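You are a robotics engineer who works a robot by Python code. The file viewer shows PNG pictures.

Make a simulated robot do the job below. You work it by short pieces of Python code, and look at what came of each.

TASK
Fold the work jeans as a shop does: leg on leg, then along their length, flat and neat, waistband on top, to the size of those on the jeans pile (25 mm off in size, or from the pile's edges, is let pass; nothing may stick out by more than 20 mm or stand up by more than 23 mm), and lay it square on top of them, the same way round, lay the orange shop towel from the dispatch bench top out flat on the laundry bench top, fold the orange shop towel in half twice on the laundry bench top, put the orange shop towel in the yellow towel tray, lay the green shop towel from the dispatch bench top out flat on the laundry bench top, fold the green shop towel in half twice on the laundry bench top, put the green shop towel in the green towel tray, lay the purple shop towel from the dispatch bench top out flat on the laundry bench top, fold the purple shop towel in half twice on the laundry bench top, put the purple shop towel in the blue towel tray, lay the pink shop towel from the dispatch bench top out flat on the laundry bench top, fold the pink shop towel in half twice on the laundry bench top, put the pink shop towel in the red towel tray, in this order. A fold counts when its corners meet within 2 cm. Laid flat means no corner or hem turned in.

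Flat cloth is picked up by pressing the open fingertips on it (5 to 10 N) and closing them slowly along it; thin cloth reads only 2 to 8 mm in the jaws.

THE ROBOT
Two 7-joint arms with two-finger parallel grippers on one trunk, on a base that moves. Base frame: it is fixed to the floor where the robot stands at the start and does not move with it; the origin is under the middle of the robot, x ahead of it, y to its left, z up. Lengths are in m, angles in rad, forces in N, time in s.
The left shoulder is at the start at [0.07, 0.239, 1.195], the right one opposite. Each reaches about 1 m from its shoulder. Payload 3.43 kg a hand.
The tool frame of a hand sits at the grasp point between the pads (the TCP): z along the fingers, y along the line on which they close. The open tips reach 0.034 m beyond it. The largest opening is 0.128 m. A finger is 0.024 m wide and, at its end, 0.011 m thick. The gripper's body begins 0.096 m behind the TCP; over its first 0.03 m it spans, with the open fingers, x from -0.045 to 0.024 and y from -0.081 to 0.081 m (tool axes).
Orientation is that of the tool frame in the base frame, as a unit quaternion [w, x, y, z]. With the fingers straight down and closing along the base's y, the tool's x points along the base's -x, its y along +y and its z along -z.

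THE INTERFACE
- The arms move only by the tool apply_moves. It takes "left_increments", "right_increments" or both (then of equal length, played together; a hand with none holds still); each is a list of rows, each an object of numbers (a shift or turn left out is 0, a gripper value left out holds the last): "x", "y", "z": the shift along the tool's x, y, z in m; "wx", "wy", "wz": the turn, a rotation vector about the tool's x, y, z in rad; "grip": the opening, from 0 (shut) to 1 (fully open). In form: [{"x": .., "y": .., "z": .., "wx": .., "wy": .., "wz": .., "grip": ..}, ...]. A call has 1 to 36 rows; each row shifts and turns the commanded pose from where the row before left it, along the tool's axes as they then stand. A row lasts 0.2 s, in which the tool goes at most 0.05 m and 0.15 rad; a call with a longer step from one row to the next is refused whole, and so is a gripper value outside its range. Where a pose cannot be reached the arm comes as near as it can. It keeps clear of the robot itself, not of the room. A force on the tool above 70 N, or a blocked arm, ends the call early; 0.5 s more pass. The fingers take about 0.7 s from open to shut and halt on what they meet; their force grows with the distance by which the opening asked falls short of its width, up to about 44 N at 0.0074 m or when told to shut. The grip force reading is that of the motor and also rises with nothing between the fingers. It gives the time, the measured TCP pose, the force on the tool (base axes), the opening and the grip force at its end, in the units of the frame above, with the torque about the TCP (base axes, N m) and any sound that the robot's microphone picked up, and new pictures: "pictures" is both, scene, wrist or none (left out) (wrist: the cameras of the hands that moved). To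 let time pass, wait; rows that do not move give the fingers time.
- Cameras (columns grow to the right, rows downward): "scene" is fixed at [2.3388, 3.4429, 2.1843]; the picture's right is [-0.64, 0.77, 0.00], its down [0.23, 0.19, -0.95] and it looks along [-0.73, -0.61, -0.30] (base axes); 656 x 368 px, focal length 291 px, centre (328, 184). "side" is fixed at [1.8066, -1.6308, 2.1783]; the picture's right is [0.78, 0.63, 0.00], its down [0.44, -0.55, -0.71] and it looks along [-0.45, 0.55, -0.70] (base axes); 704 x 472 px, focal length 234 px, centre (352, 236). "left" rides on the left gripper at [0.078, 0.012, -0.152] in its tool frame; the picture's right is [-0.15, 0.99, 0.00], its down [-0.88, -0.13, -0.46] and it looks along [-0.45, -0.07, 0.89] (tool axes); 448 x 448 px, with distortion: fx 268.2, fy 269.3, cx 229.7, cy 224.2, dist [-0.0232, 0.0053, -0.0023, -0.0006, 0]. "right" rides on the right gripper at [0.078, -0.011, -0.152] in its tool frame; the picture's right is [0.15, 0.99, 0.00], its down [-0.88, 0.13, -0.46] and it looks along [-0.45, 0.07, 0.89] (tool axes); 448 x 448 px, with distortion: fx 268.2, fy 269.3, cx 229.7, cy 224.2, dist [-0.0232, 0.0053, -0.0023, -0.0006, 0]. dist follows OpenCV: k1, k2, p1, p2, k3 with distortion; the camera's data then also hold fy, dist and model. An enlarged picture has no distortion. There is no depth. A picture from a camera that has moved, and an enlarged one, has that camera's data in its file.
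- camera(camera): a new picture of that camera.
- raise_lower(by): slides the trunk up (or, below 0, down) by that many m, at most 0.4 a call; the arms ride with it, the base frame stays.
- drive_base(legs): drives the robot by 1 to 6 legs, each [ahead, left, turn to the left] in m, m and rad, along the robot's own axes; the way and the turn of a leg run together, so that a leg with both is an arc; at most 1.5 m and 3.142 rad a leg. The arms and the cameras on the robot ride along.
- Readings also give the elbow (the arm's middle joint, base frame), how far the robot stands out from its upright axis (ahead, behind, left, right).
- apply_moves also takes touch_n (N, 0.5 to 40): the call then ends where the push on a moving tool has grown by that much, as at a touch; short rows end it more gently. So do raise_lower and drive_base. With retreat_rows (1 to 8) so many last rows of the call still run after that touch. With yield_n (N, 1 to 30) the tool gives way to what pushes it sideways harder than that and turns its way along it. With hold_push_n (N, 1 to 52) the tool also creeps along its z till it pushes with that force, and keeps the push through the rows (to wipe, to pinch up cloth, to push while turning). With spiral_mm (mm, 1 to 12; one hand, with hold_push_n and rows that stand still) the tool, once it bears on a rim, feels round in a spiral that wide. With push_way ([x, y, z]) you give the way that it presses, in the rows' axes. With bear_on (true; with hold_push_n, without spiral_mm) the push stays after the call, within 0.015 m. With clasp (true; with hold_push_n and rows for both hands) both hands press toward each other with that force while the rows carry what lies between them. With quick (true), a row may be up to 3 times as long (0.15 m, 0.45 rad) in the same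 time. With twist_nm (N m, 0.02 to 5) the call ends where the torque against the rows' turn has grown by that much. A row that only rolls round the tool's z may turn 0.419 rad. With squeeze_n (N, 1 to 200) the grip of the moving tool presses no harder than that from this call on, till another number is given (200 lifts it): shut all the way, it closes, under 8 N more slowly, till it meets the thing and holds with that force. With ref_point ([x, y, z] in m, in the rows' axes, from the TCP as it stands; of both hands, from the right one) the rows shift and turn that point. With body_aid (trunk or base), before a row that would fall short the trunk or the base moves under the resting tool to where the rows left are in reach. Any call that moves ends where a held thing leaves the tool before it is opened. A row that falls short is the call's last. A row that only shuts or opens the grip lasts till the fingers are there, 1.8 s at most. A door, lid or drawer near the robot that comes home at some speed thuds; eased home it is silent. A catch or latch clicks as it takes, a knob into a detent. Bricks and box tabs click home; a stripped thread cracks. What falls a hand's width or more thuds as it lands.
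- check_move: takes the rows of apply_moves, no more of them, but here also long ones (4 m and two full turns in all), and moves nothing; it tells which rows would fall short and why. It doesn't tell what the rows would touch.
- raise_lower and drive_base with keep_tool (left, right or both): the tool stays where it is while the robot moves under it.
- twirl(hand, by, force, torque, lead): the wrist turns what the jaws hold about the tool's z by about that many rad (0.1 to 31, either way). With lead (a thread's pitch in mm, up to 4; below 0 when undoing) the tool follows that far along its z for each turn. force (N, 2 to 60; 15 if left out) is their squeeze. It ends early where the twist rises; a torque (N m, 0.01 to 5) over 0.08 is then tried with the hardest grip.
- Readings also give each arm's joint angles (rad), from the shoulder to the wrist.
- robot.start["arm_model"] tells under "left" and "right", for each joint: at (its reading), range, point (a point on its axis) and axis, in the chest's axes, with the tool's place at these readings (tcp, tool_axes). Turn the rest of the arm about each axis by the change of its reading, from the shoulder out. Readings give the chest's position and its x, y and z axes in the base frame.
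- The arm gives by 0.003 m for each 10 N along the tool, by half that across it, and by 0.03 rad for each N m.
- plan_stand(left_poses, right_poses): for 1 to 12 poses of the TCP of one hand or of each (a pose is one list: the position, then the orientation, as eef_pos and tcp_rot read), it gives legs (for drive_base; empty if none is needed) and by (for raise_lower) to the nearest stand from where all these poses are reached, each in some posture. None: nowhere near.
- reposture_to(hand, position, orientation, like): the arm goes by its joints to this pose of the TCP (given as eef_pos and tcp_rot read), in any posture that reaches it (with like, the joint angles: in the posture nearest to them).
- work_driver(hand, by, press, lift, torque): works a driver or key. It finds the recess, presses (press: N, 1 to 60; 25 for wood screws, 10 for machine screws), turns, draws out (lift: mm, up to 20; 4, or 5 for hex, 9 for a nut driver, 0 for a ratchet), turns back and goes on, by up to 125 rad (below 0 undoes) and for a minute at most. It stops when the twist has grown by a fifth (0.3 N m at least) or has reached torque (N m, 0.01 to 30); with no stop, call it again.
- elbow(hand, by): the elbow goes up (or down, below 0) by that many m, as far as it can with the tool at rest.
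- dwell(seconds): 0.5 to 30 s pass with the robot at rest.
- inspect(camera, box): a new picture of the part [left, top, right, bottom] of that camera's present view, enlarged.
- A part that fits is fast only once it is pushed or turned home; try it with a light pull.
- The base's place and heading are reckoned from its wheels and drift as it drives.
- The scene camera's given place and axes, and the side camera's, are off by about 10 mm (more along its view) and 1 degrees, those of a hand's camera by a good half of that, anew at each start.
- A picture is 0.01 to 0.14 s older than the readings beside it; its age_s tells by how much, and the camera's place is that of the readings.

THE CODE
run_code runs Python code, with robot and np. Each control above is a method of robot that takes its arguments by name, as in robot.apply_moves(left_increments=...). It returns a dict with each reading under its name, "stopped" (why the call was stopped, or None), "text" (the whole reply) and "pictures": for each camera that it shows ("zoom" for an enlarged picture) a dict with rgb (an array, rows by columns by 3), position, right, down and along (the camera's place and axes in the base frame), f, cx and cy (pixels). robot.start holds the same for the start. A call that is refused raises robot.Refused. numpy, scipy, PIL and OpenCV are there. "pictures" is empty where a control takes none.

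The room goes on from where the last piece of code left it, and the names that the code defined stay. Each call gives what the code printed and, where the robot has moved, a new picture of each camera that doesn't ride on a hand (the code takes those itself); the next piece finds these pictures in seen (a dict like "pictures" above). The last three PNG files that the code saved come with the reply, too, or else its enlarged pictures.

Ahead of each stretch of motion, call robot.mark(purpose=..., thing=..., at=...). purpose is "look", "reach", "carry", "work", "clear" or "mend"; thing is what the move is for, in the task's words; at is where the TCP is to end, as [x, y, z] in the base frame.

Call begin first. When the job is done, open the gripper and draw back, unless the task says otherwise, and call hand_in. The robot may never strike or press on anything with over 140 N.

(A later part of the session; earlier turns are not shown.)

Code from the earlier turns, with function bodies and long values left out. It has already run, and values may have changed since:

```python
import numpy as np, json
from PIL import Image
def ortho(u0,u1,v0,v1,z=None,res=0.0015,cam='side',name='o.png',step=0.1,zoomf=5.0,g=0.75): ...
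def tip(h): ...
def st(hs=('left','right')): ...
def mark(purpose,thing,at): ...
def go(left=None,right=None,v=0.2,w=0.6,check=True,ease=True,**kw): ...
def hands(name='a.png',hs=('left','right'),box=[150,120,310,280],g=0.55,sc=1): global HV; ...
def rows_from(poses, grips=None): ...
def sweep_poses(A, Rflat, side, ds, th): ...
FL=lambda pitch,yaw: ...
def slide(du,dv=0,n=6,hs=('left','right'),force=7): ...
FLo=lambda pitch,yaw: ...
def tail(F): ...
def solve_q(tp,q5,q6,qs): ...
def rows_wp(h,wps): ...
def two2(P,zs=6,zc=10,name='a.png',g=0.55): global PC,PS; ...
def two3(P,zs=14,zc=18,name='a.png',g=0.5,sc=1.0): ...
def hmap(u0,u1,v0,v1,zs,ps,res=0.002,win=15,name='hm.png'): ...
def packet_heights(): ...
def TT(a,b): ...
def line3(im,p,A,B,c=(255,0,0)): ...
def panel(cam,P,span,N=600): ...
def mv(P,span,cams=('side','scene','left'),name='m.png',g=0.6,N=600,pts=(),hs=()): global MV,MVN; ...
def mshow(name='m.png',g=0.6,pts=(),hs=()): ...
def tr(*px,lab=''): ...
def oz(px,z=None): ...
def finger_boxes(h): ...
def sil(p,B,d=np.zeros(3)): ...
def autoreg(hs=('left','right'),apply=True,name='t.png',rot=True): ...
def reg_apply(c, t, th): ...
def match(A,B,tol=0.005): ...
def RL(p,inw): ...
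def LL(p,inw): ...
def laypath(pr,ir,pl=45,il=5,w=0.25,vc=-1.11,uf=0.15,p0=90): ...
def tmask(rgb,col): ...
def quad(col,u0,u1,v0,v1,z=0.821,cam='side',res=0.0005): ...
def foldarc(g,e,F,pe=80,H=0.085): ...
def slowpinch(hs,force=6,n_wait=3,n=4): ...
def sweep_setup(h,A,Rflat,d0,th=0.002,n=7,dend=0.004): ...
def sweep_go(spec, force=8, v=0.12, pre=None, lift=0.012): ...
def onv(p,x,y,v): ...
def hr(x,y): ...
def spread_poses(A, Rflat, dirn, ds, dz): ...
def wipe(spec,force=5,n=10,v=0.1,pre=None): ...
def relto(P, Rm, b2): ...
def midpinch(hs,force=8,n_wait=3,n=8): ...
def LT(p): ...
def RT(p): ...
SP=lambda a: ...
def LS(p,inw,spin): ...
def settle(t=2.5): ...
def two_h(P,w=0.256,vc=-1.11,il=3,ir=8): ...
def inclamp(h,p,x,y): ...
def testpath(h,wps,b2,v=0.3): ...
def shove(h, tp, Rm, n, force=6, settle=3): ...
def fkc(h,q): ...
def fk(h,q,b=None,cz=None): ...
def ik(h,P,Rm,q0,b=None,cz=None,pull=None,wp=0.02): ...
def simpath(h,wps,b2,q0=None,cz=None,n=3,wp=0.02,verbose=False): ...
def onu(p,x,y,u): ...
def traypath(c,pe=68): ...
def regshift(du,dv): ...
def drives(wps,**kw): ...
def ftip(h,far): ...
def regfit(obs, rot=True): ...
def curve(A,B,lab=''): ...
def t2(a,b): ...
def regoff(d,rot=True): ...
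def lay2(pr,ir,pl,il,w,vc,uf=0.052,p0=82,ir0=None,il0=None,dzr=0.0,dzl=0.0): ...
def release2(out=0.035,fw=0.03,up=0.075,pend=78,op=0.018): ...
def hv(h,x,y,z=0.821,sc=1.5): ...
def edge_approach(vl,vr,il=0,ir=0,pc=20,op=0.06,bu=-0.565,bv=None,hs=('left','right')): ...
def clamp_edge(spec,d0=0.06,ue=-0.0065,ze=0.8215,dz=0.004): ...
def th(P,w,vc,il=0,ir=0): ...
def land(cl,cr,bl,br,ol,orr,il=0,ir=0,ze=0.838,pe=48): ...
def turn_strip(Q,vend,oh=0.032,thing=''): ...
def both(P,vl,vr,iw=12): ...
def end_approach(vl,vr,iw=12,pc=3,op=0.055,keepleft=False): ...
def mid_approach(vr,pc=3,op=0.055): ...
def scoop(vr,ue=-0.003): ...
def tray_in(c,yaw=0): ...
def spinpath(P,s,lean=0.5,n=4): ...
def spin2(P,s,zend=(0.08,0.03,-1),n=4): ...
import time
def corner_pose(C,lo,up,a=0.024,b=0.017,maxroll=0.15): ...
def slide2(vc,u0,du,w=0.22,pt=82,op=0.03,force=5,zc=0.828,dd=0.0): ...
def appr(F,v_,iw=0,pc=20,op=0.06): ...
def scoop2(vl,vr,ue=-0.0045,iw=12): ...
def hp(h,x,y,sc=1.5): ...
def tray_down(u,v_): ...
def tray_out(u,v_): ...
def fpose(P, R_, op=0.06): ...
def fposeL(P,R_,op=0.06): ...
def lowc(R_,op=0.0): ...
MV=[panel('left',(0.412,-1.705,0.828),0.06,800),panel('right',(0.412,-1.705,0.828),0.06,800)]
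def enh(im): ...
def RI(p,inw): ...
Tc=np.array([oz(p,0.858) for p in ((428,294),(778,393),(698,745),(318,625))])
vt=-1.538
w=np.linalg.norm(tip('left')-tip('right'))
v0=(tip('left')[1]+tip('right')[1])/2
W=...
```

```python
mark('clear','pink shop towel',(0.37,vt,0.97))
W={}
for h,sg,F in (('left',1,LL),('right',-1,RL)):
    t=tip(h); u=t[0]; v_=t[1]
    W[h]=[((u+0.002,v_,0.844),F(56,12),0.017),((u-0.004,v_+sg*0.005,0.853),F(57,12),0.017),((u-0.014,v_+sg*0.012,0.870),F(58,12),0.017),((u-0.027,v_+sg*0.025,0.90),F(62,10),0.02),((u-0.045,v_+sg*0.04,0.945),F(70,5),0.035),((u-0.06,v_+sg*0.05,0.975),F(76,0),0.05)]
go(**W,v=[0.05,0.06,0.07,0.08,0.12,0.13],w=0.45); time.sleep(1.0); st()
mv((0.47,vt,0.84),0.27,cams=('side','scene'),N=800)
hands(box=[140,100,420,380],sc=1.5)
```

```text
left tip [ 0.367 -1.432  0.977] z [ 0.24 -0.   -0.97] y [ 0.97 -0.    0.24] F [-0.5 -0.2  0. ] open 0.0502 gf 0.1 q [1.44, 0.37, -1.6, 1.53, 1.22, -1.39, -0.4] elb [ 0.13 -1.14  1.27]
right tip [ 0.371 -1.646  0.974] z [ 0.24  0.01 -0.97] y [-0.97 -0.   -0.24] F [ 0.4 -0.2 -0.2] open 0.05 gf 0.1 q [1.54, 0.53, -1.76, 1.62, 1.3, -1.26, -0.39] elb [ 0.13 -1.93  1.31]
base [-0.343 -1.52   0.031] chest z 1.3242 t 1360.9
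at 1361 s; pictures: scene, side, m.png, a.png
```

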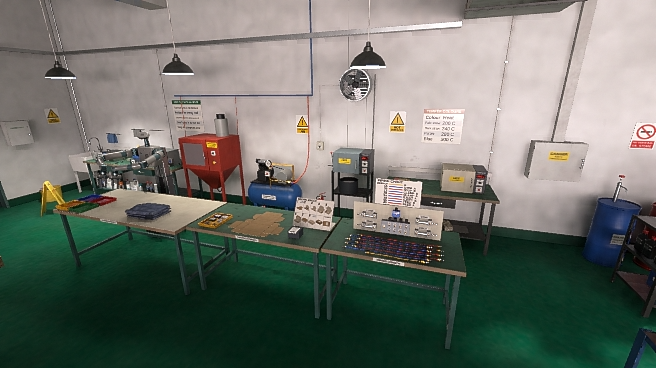

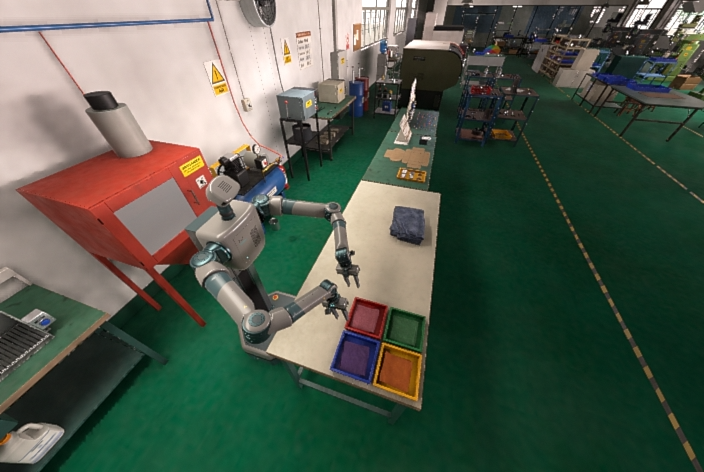

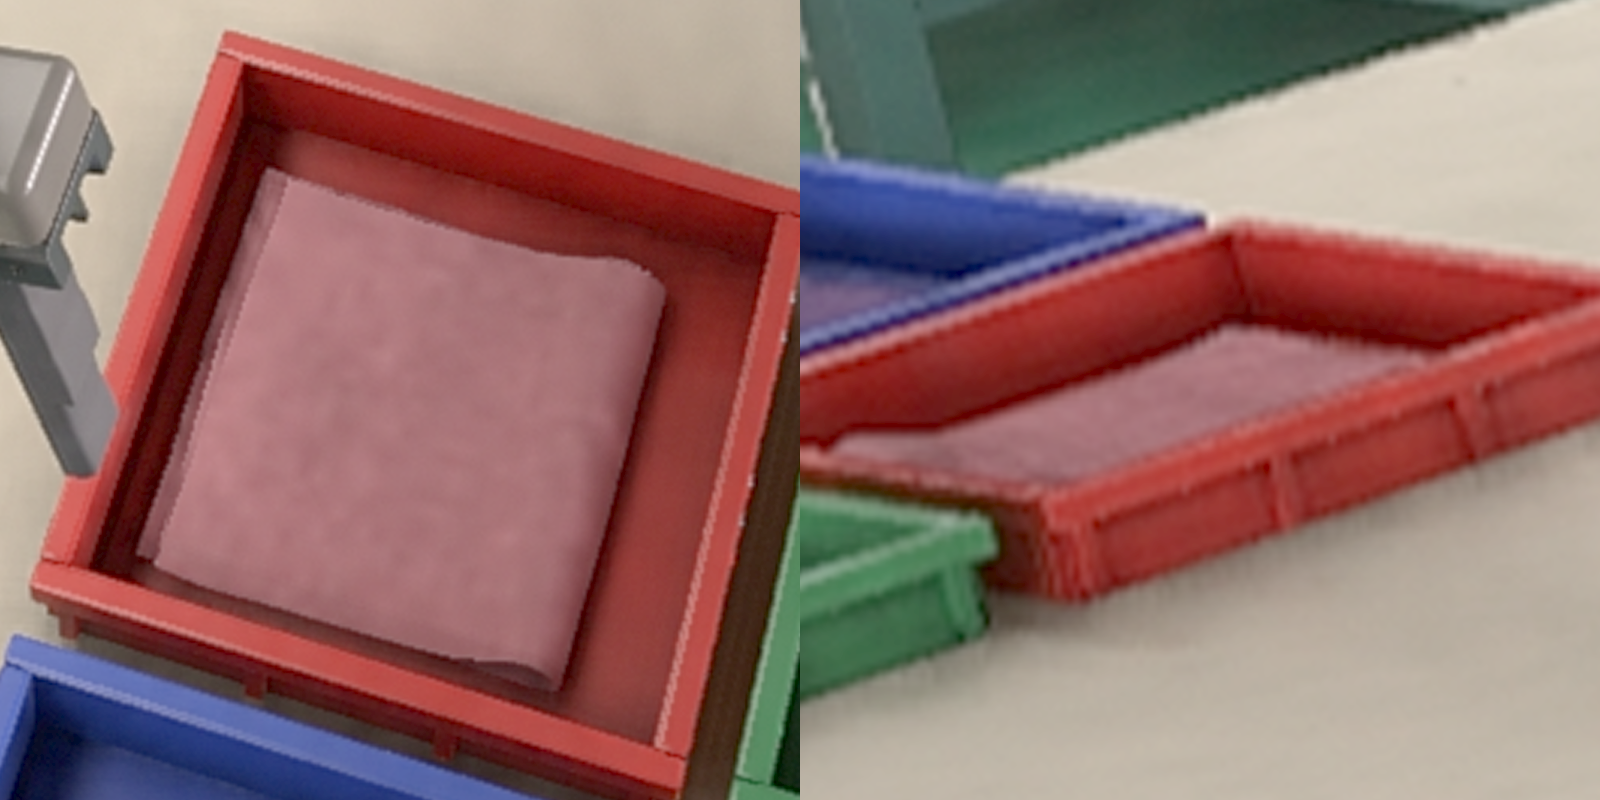

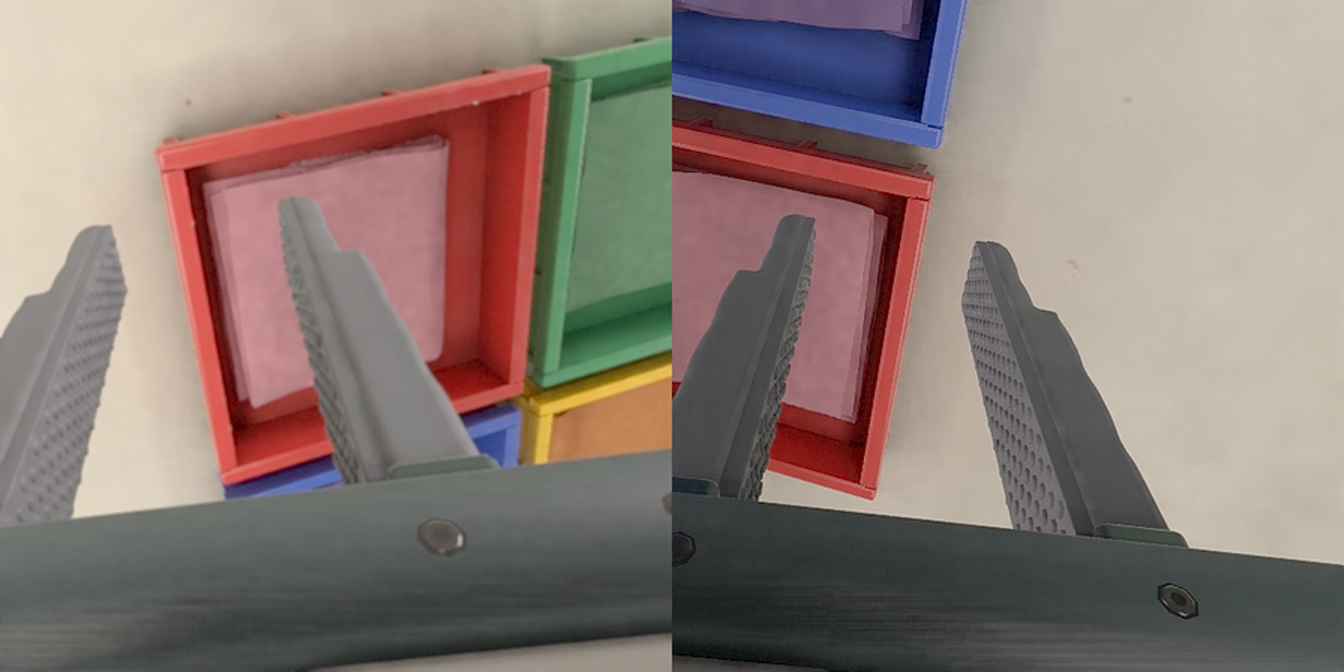

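```python
mv((0.405,-1.468,0.829),0.07,cams=('side','left','right'),N=600,name='m.png',g=0.55); MVa=MV
mv((0.405,-1.61,0.829),0.07,cams=('side','left','right'),N=600,name='a.png',g=0.55); MVb=MV
o1=ortho(0.35,0.85,-1.90,-1.40,z=0.829,res=0.0006,step=0.1,name=None)
o2=ortho(0.35,0.85,-0.88,-0.38,z=0.90,res=0.0006,step=0.1,name=None)
Image.fromarray(np.hstack([o1,o2])).save('o.png')
```

```text
at 1361 s; pictures: m.png, a.png, o.png
```

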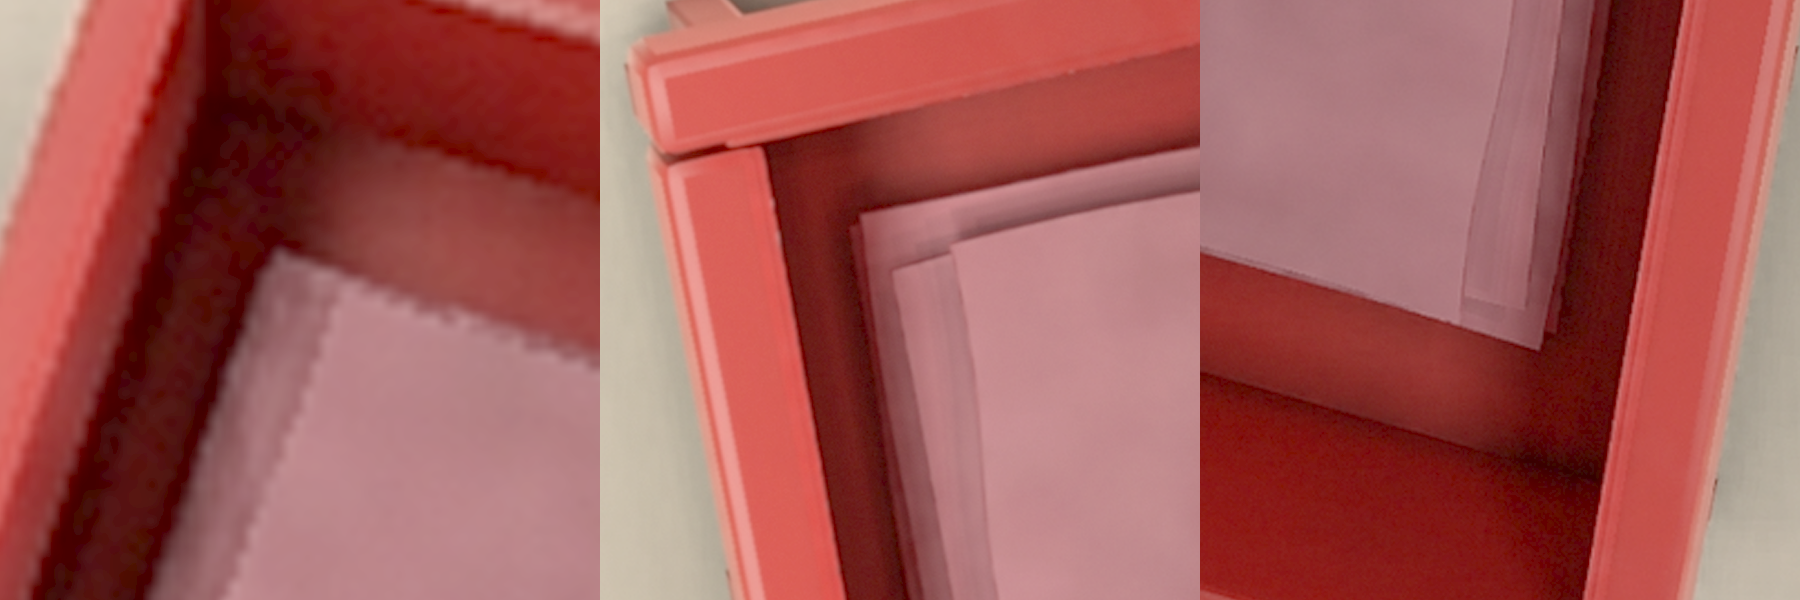

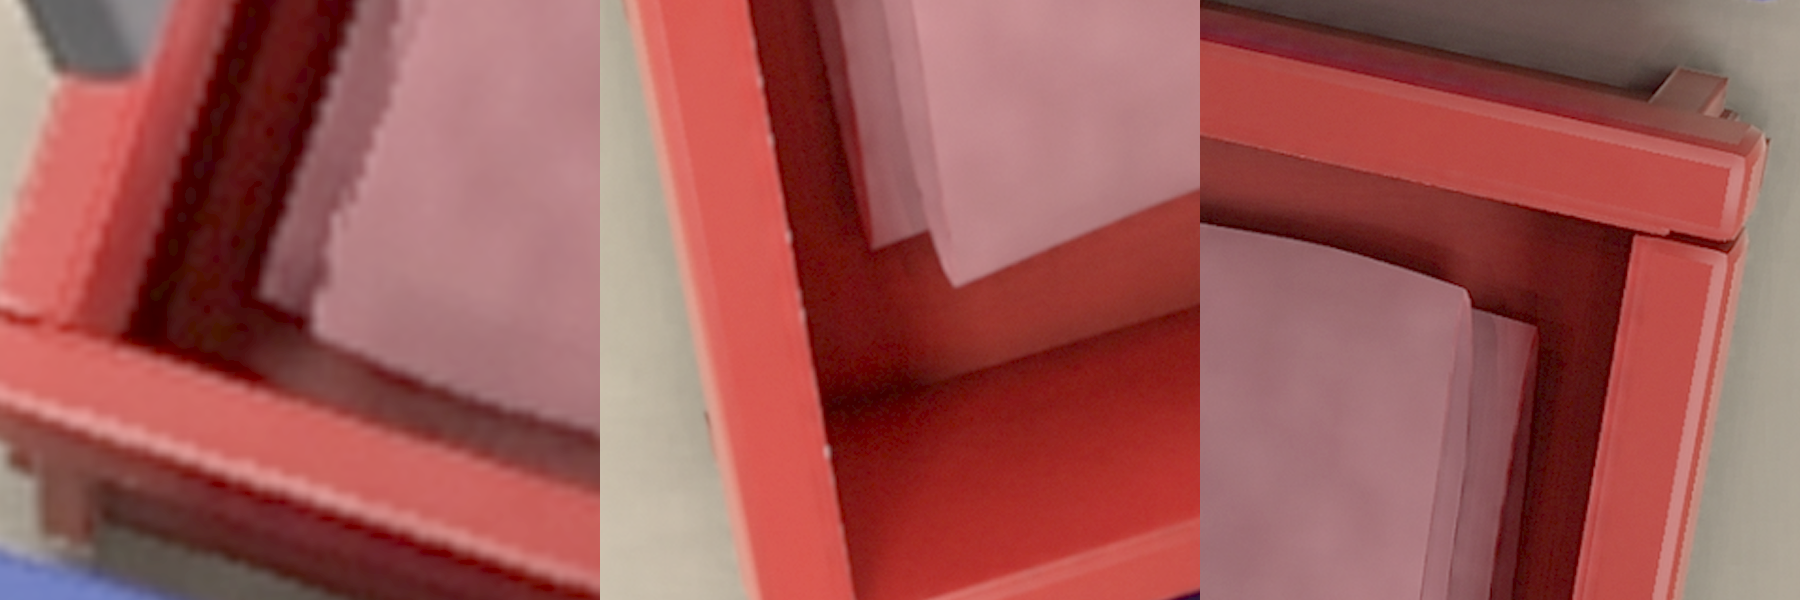

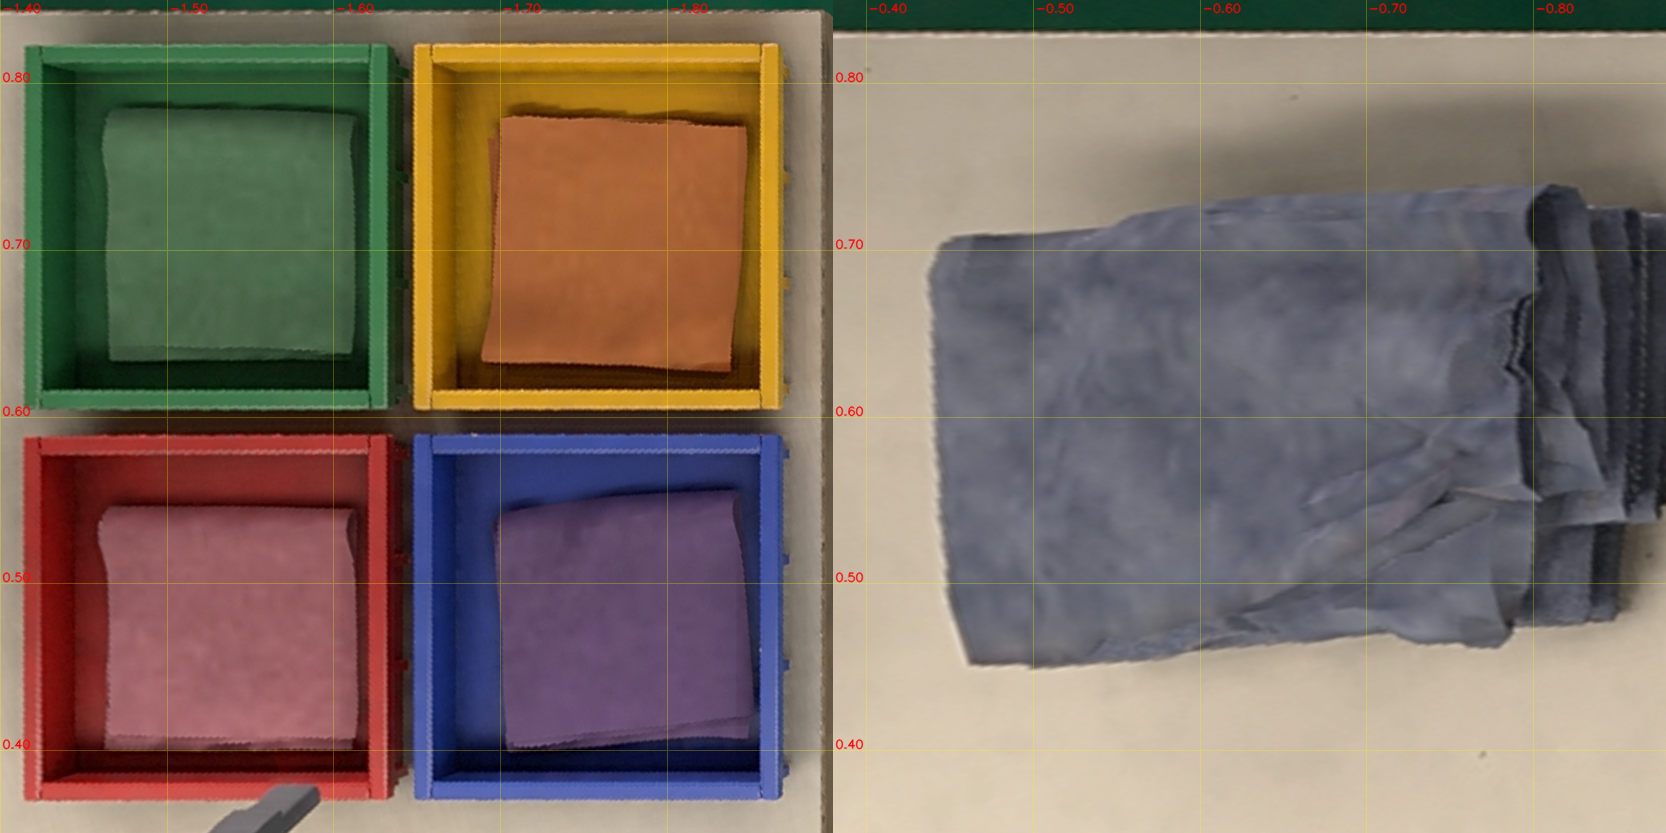

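```python
MV=MVa; MVN=600
L=[tr((850,227),(1556,333),lab='L1'),tr((861,213),(1541,350),lab='L2'),tr((893,269),(1526,308),lab='L3'),tr((950,245),(1458,324),lab='L4')]
print('max spread',max(np.linalg.norm(a-b_) for a in L for b_ in L))
MV=MVb
a=tr((873,249),(1537,326),lab='crease bottom'); b_=tr((955,287),(1467,290),lab='crease top'); print(np.linalg.norm(a-b_))
mv((0.35,0.5,0.83),1.1,cams=('side','scene'),N=800)
```

```text
L1 [ 0.4   -1.46   0.822] [0.0014, 0.0014]
L2 [ 0.402 -1.458  0.824] [0.0014, 0.0014]
L3 [ 0.404 -1.465  0.826] [0.0015, 0.0015]
L4 [ 0.411 -1.463  0.829] [0.0011, 0.0011]
max spread 0.012558641676308912
crease bottom [ 0.402 -1.606  0.824] [0.0013, 0.0013]
crease top [ 0.41  -1.61   0.829] [0.0013, 0.0013]
0.010516856395336806
at 1361 s; pictures: m.png
```

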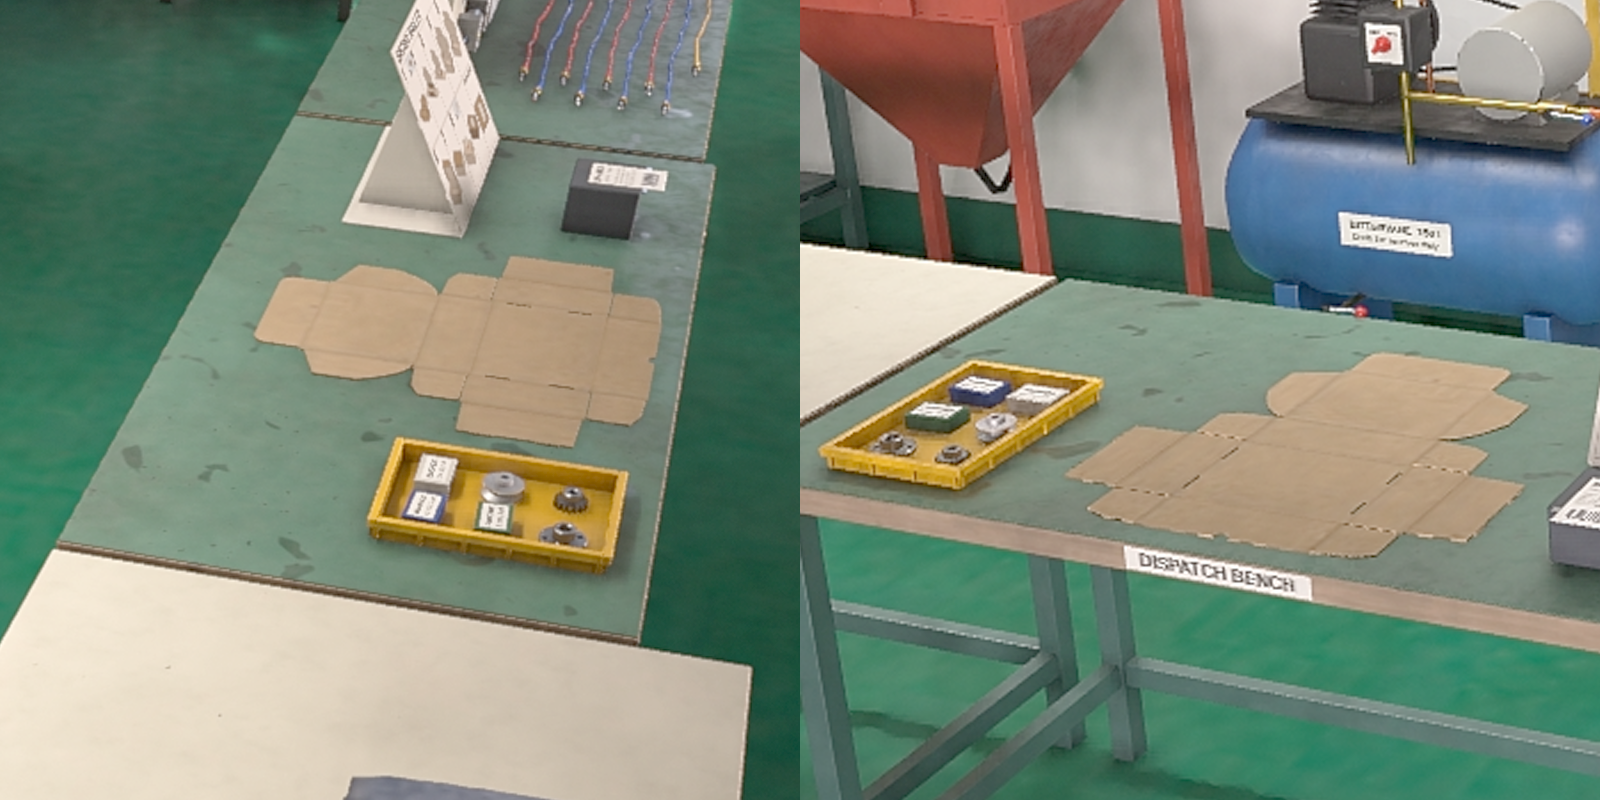

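```python
mark('clear','pink shop towel',(0.2,-1.53,1.04))
go(left=[((0.20,-1.36,1.04),LL(78,0),0.12)],right=[((0.20,-1.69,1.04),RL(78,0),0.12)],v=0.16,w=0.5); st()
ortho(0.30,0.87,-1.92,-0.36,z=0.84,res=0.001,step=0.1)
```

```text
left tip [ 0.203 -1.361  1.038] z [ 0.21  0.01 -0.98] y [ 0.98 -0.    0.21] F [-0.1 -1.   0.3] open 0.1202 gf 0.0 q [1.52, 0.65, -1.57, 2.15, 1.31, -1.55, -0.1] elb [ 0.08 -1.03  1.3 ]
right tip [ 0.202 -1.687  1.041] z [ 0.21 -0.01 -0.98] y [-0.98 -0.   -0.21] F [ 0.1  0.5 -0.3] open 0.1198 gf 0.0 q [1.68, 0.75, -1.75, 2.22, 1.35, -1.43, -0.05] elb [ 0.08 -2.01  1.35]
base [-0.343 -1.52   0.031] chest z 1.3227 t 1363.8
at 1364 s; pictures: scene, side, o.png
```

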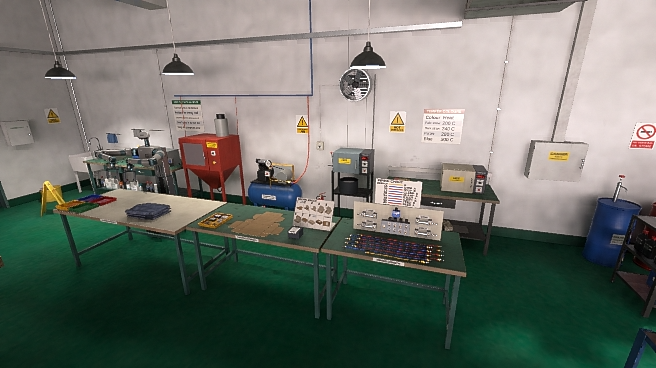

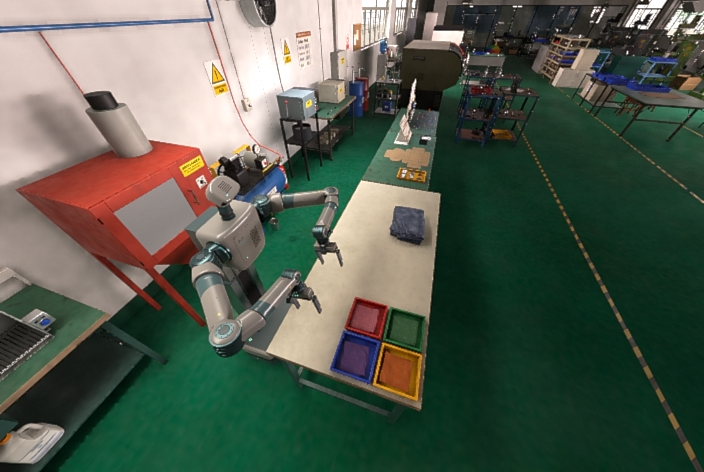

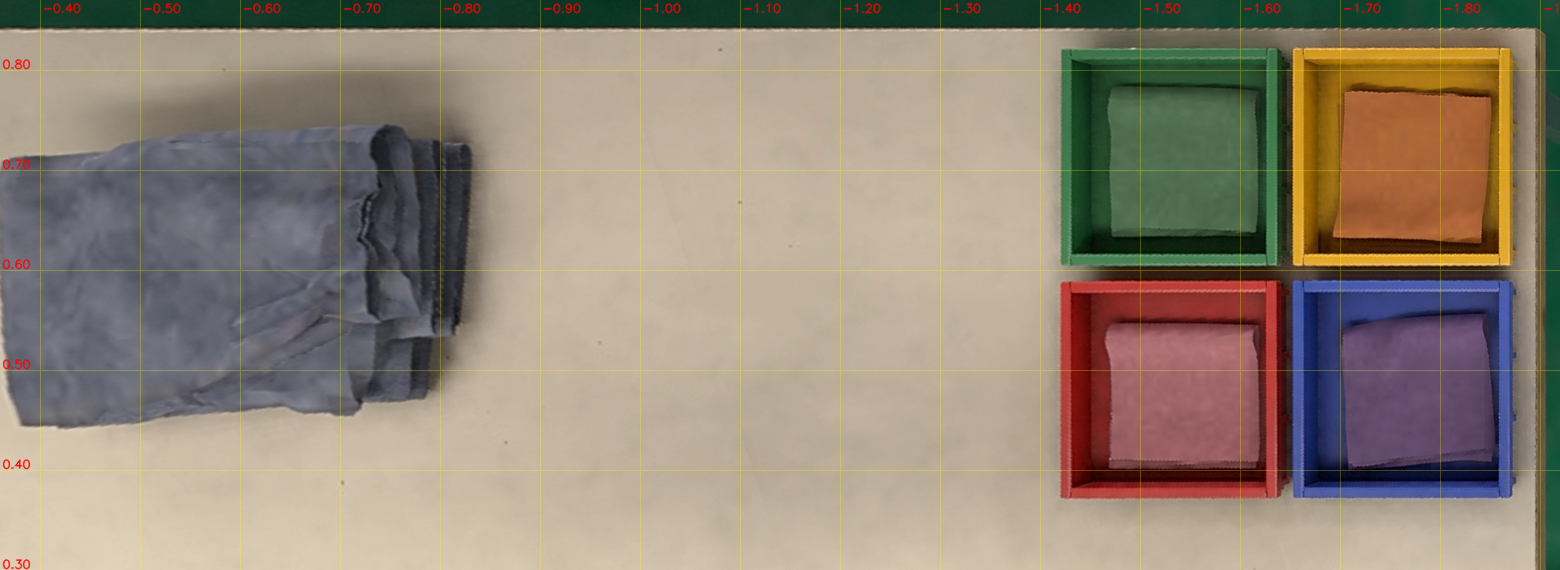

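Request:
hand_in()

```text
Handed in.
```

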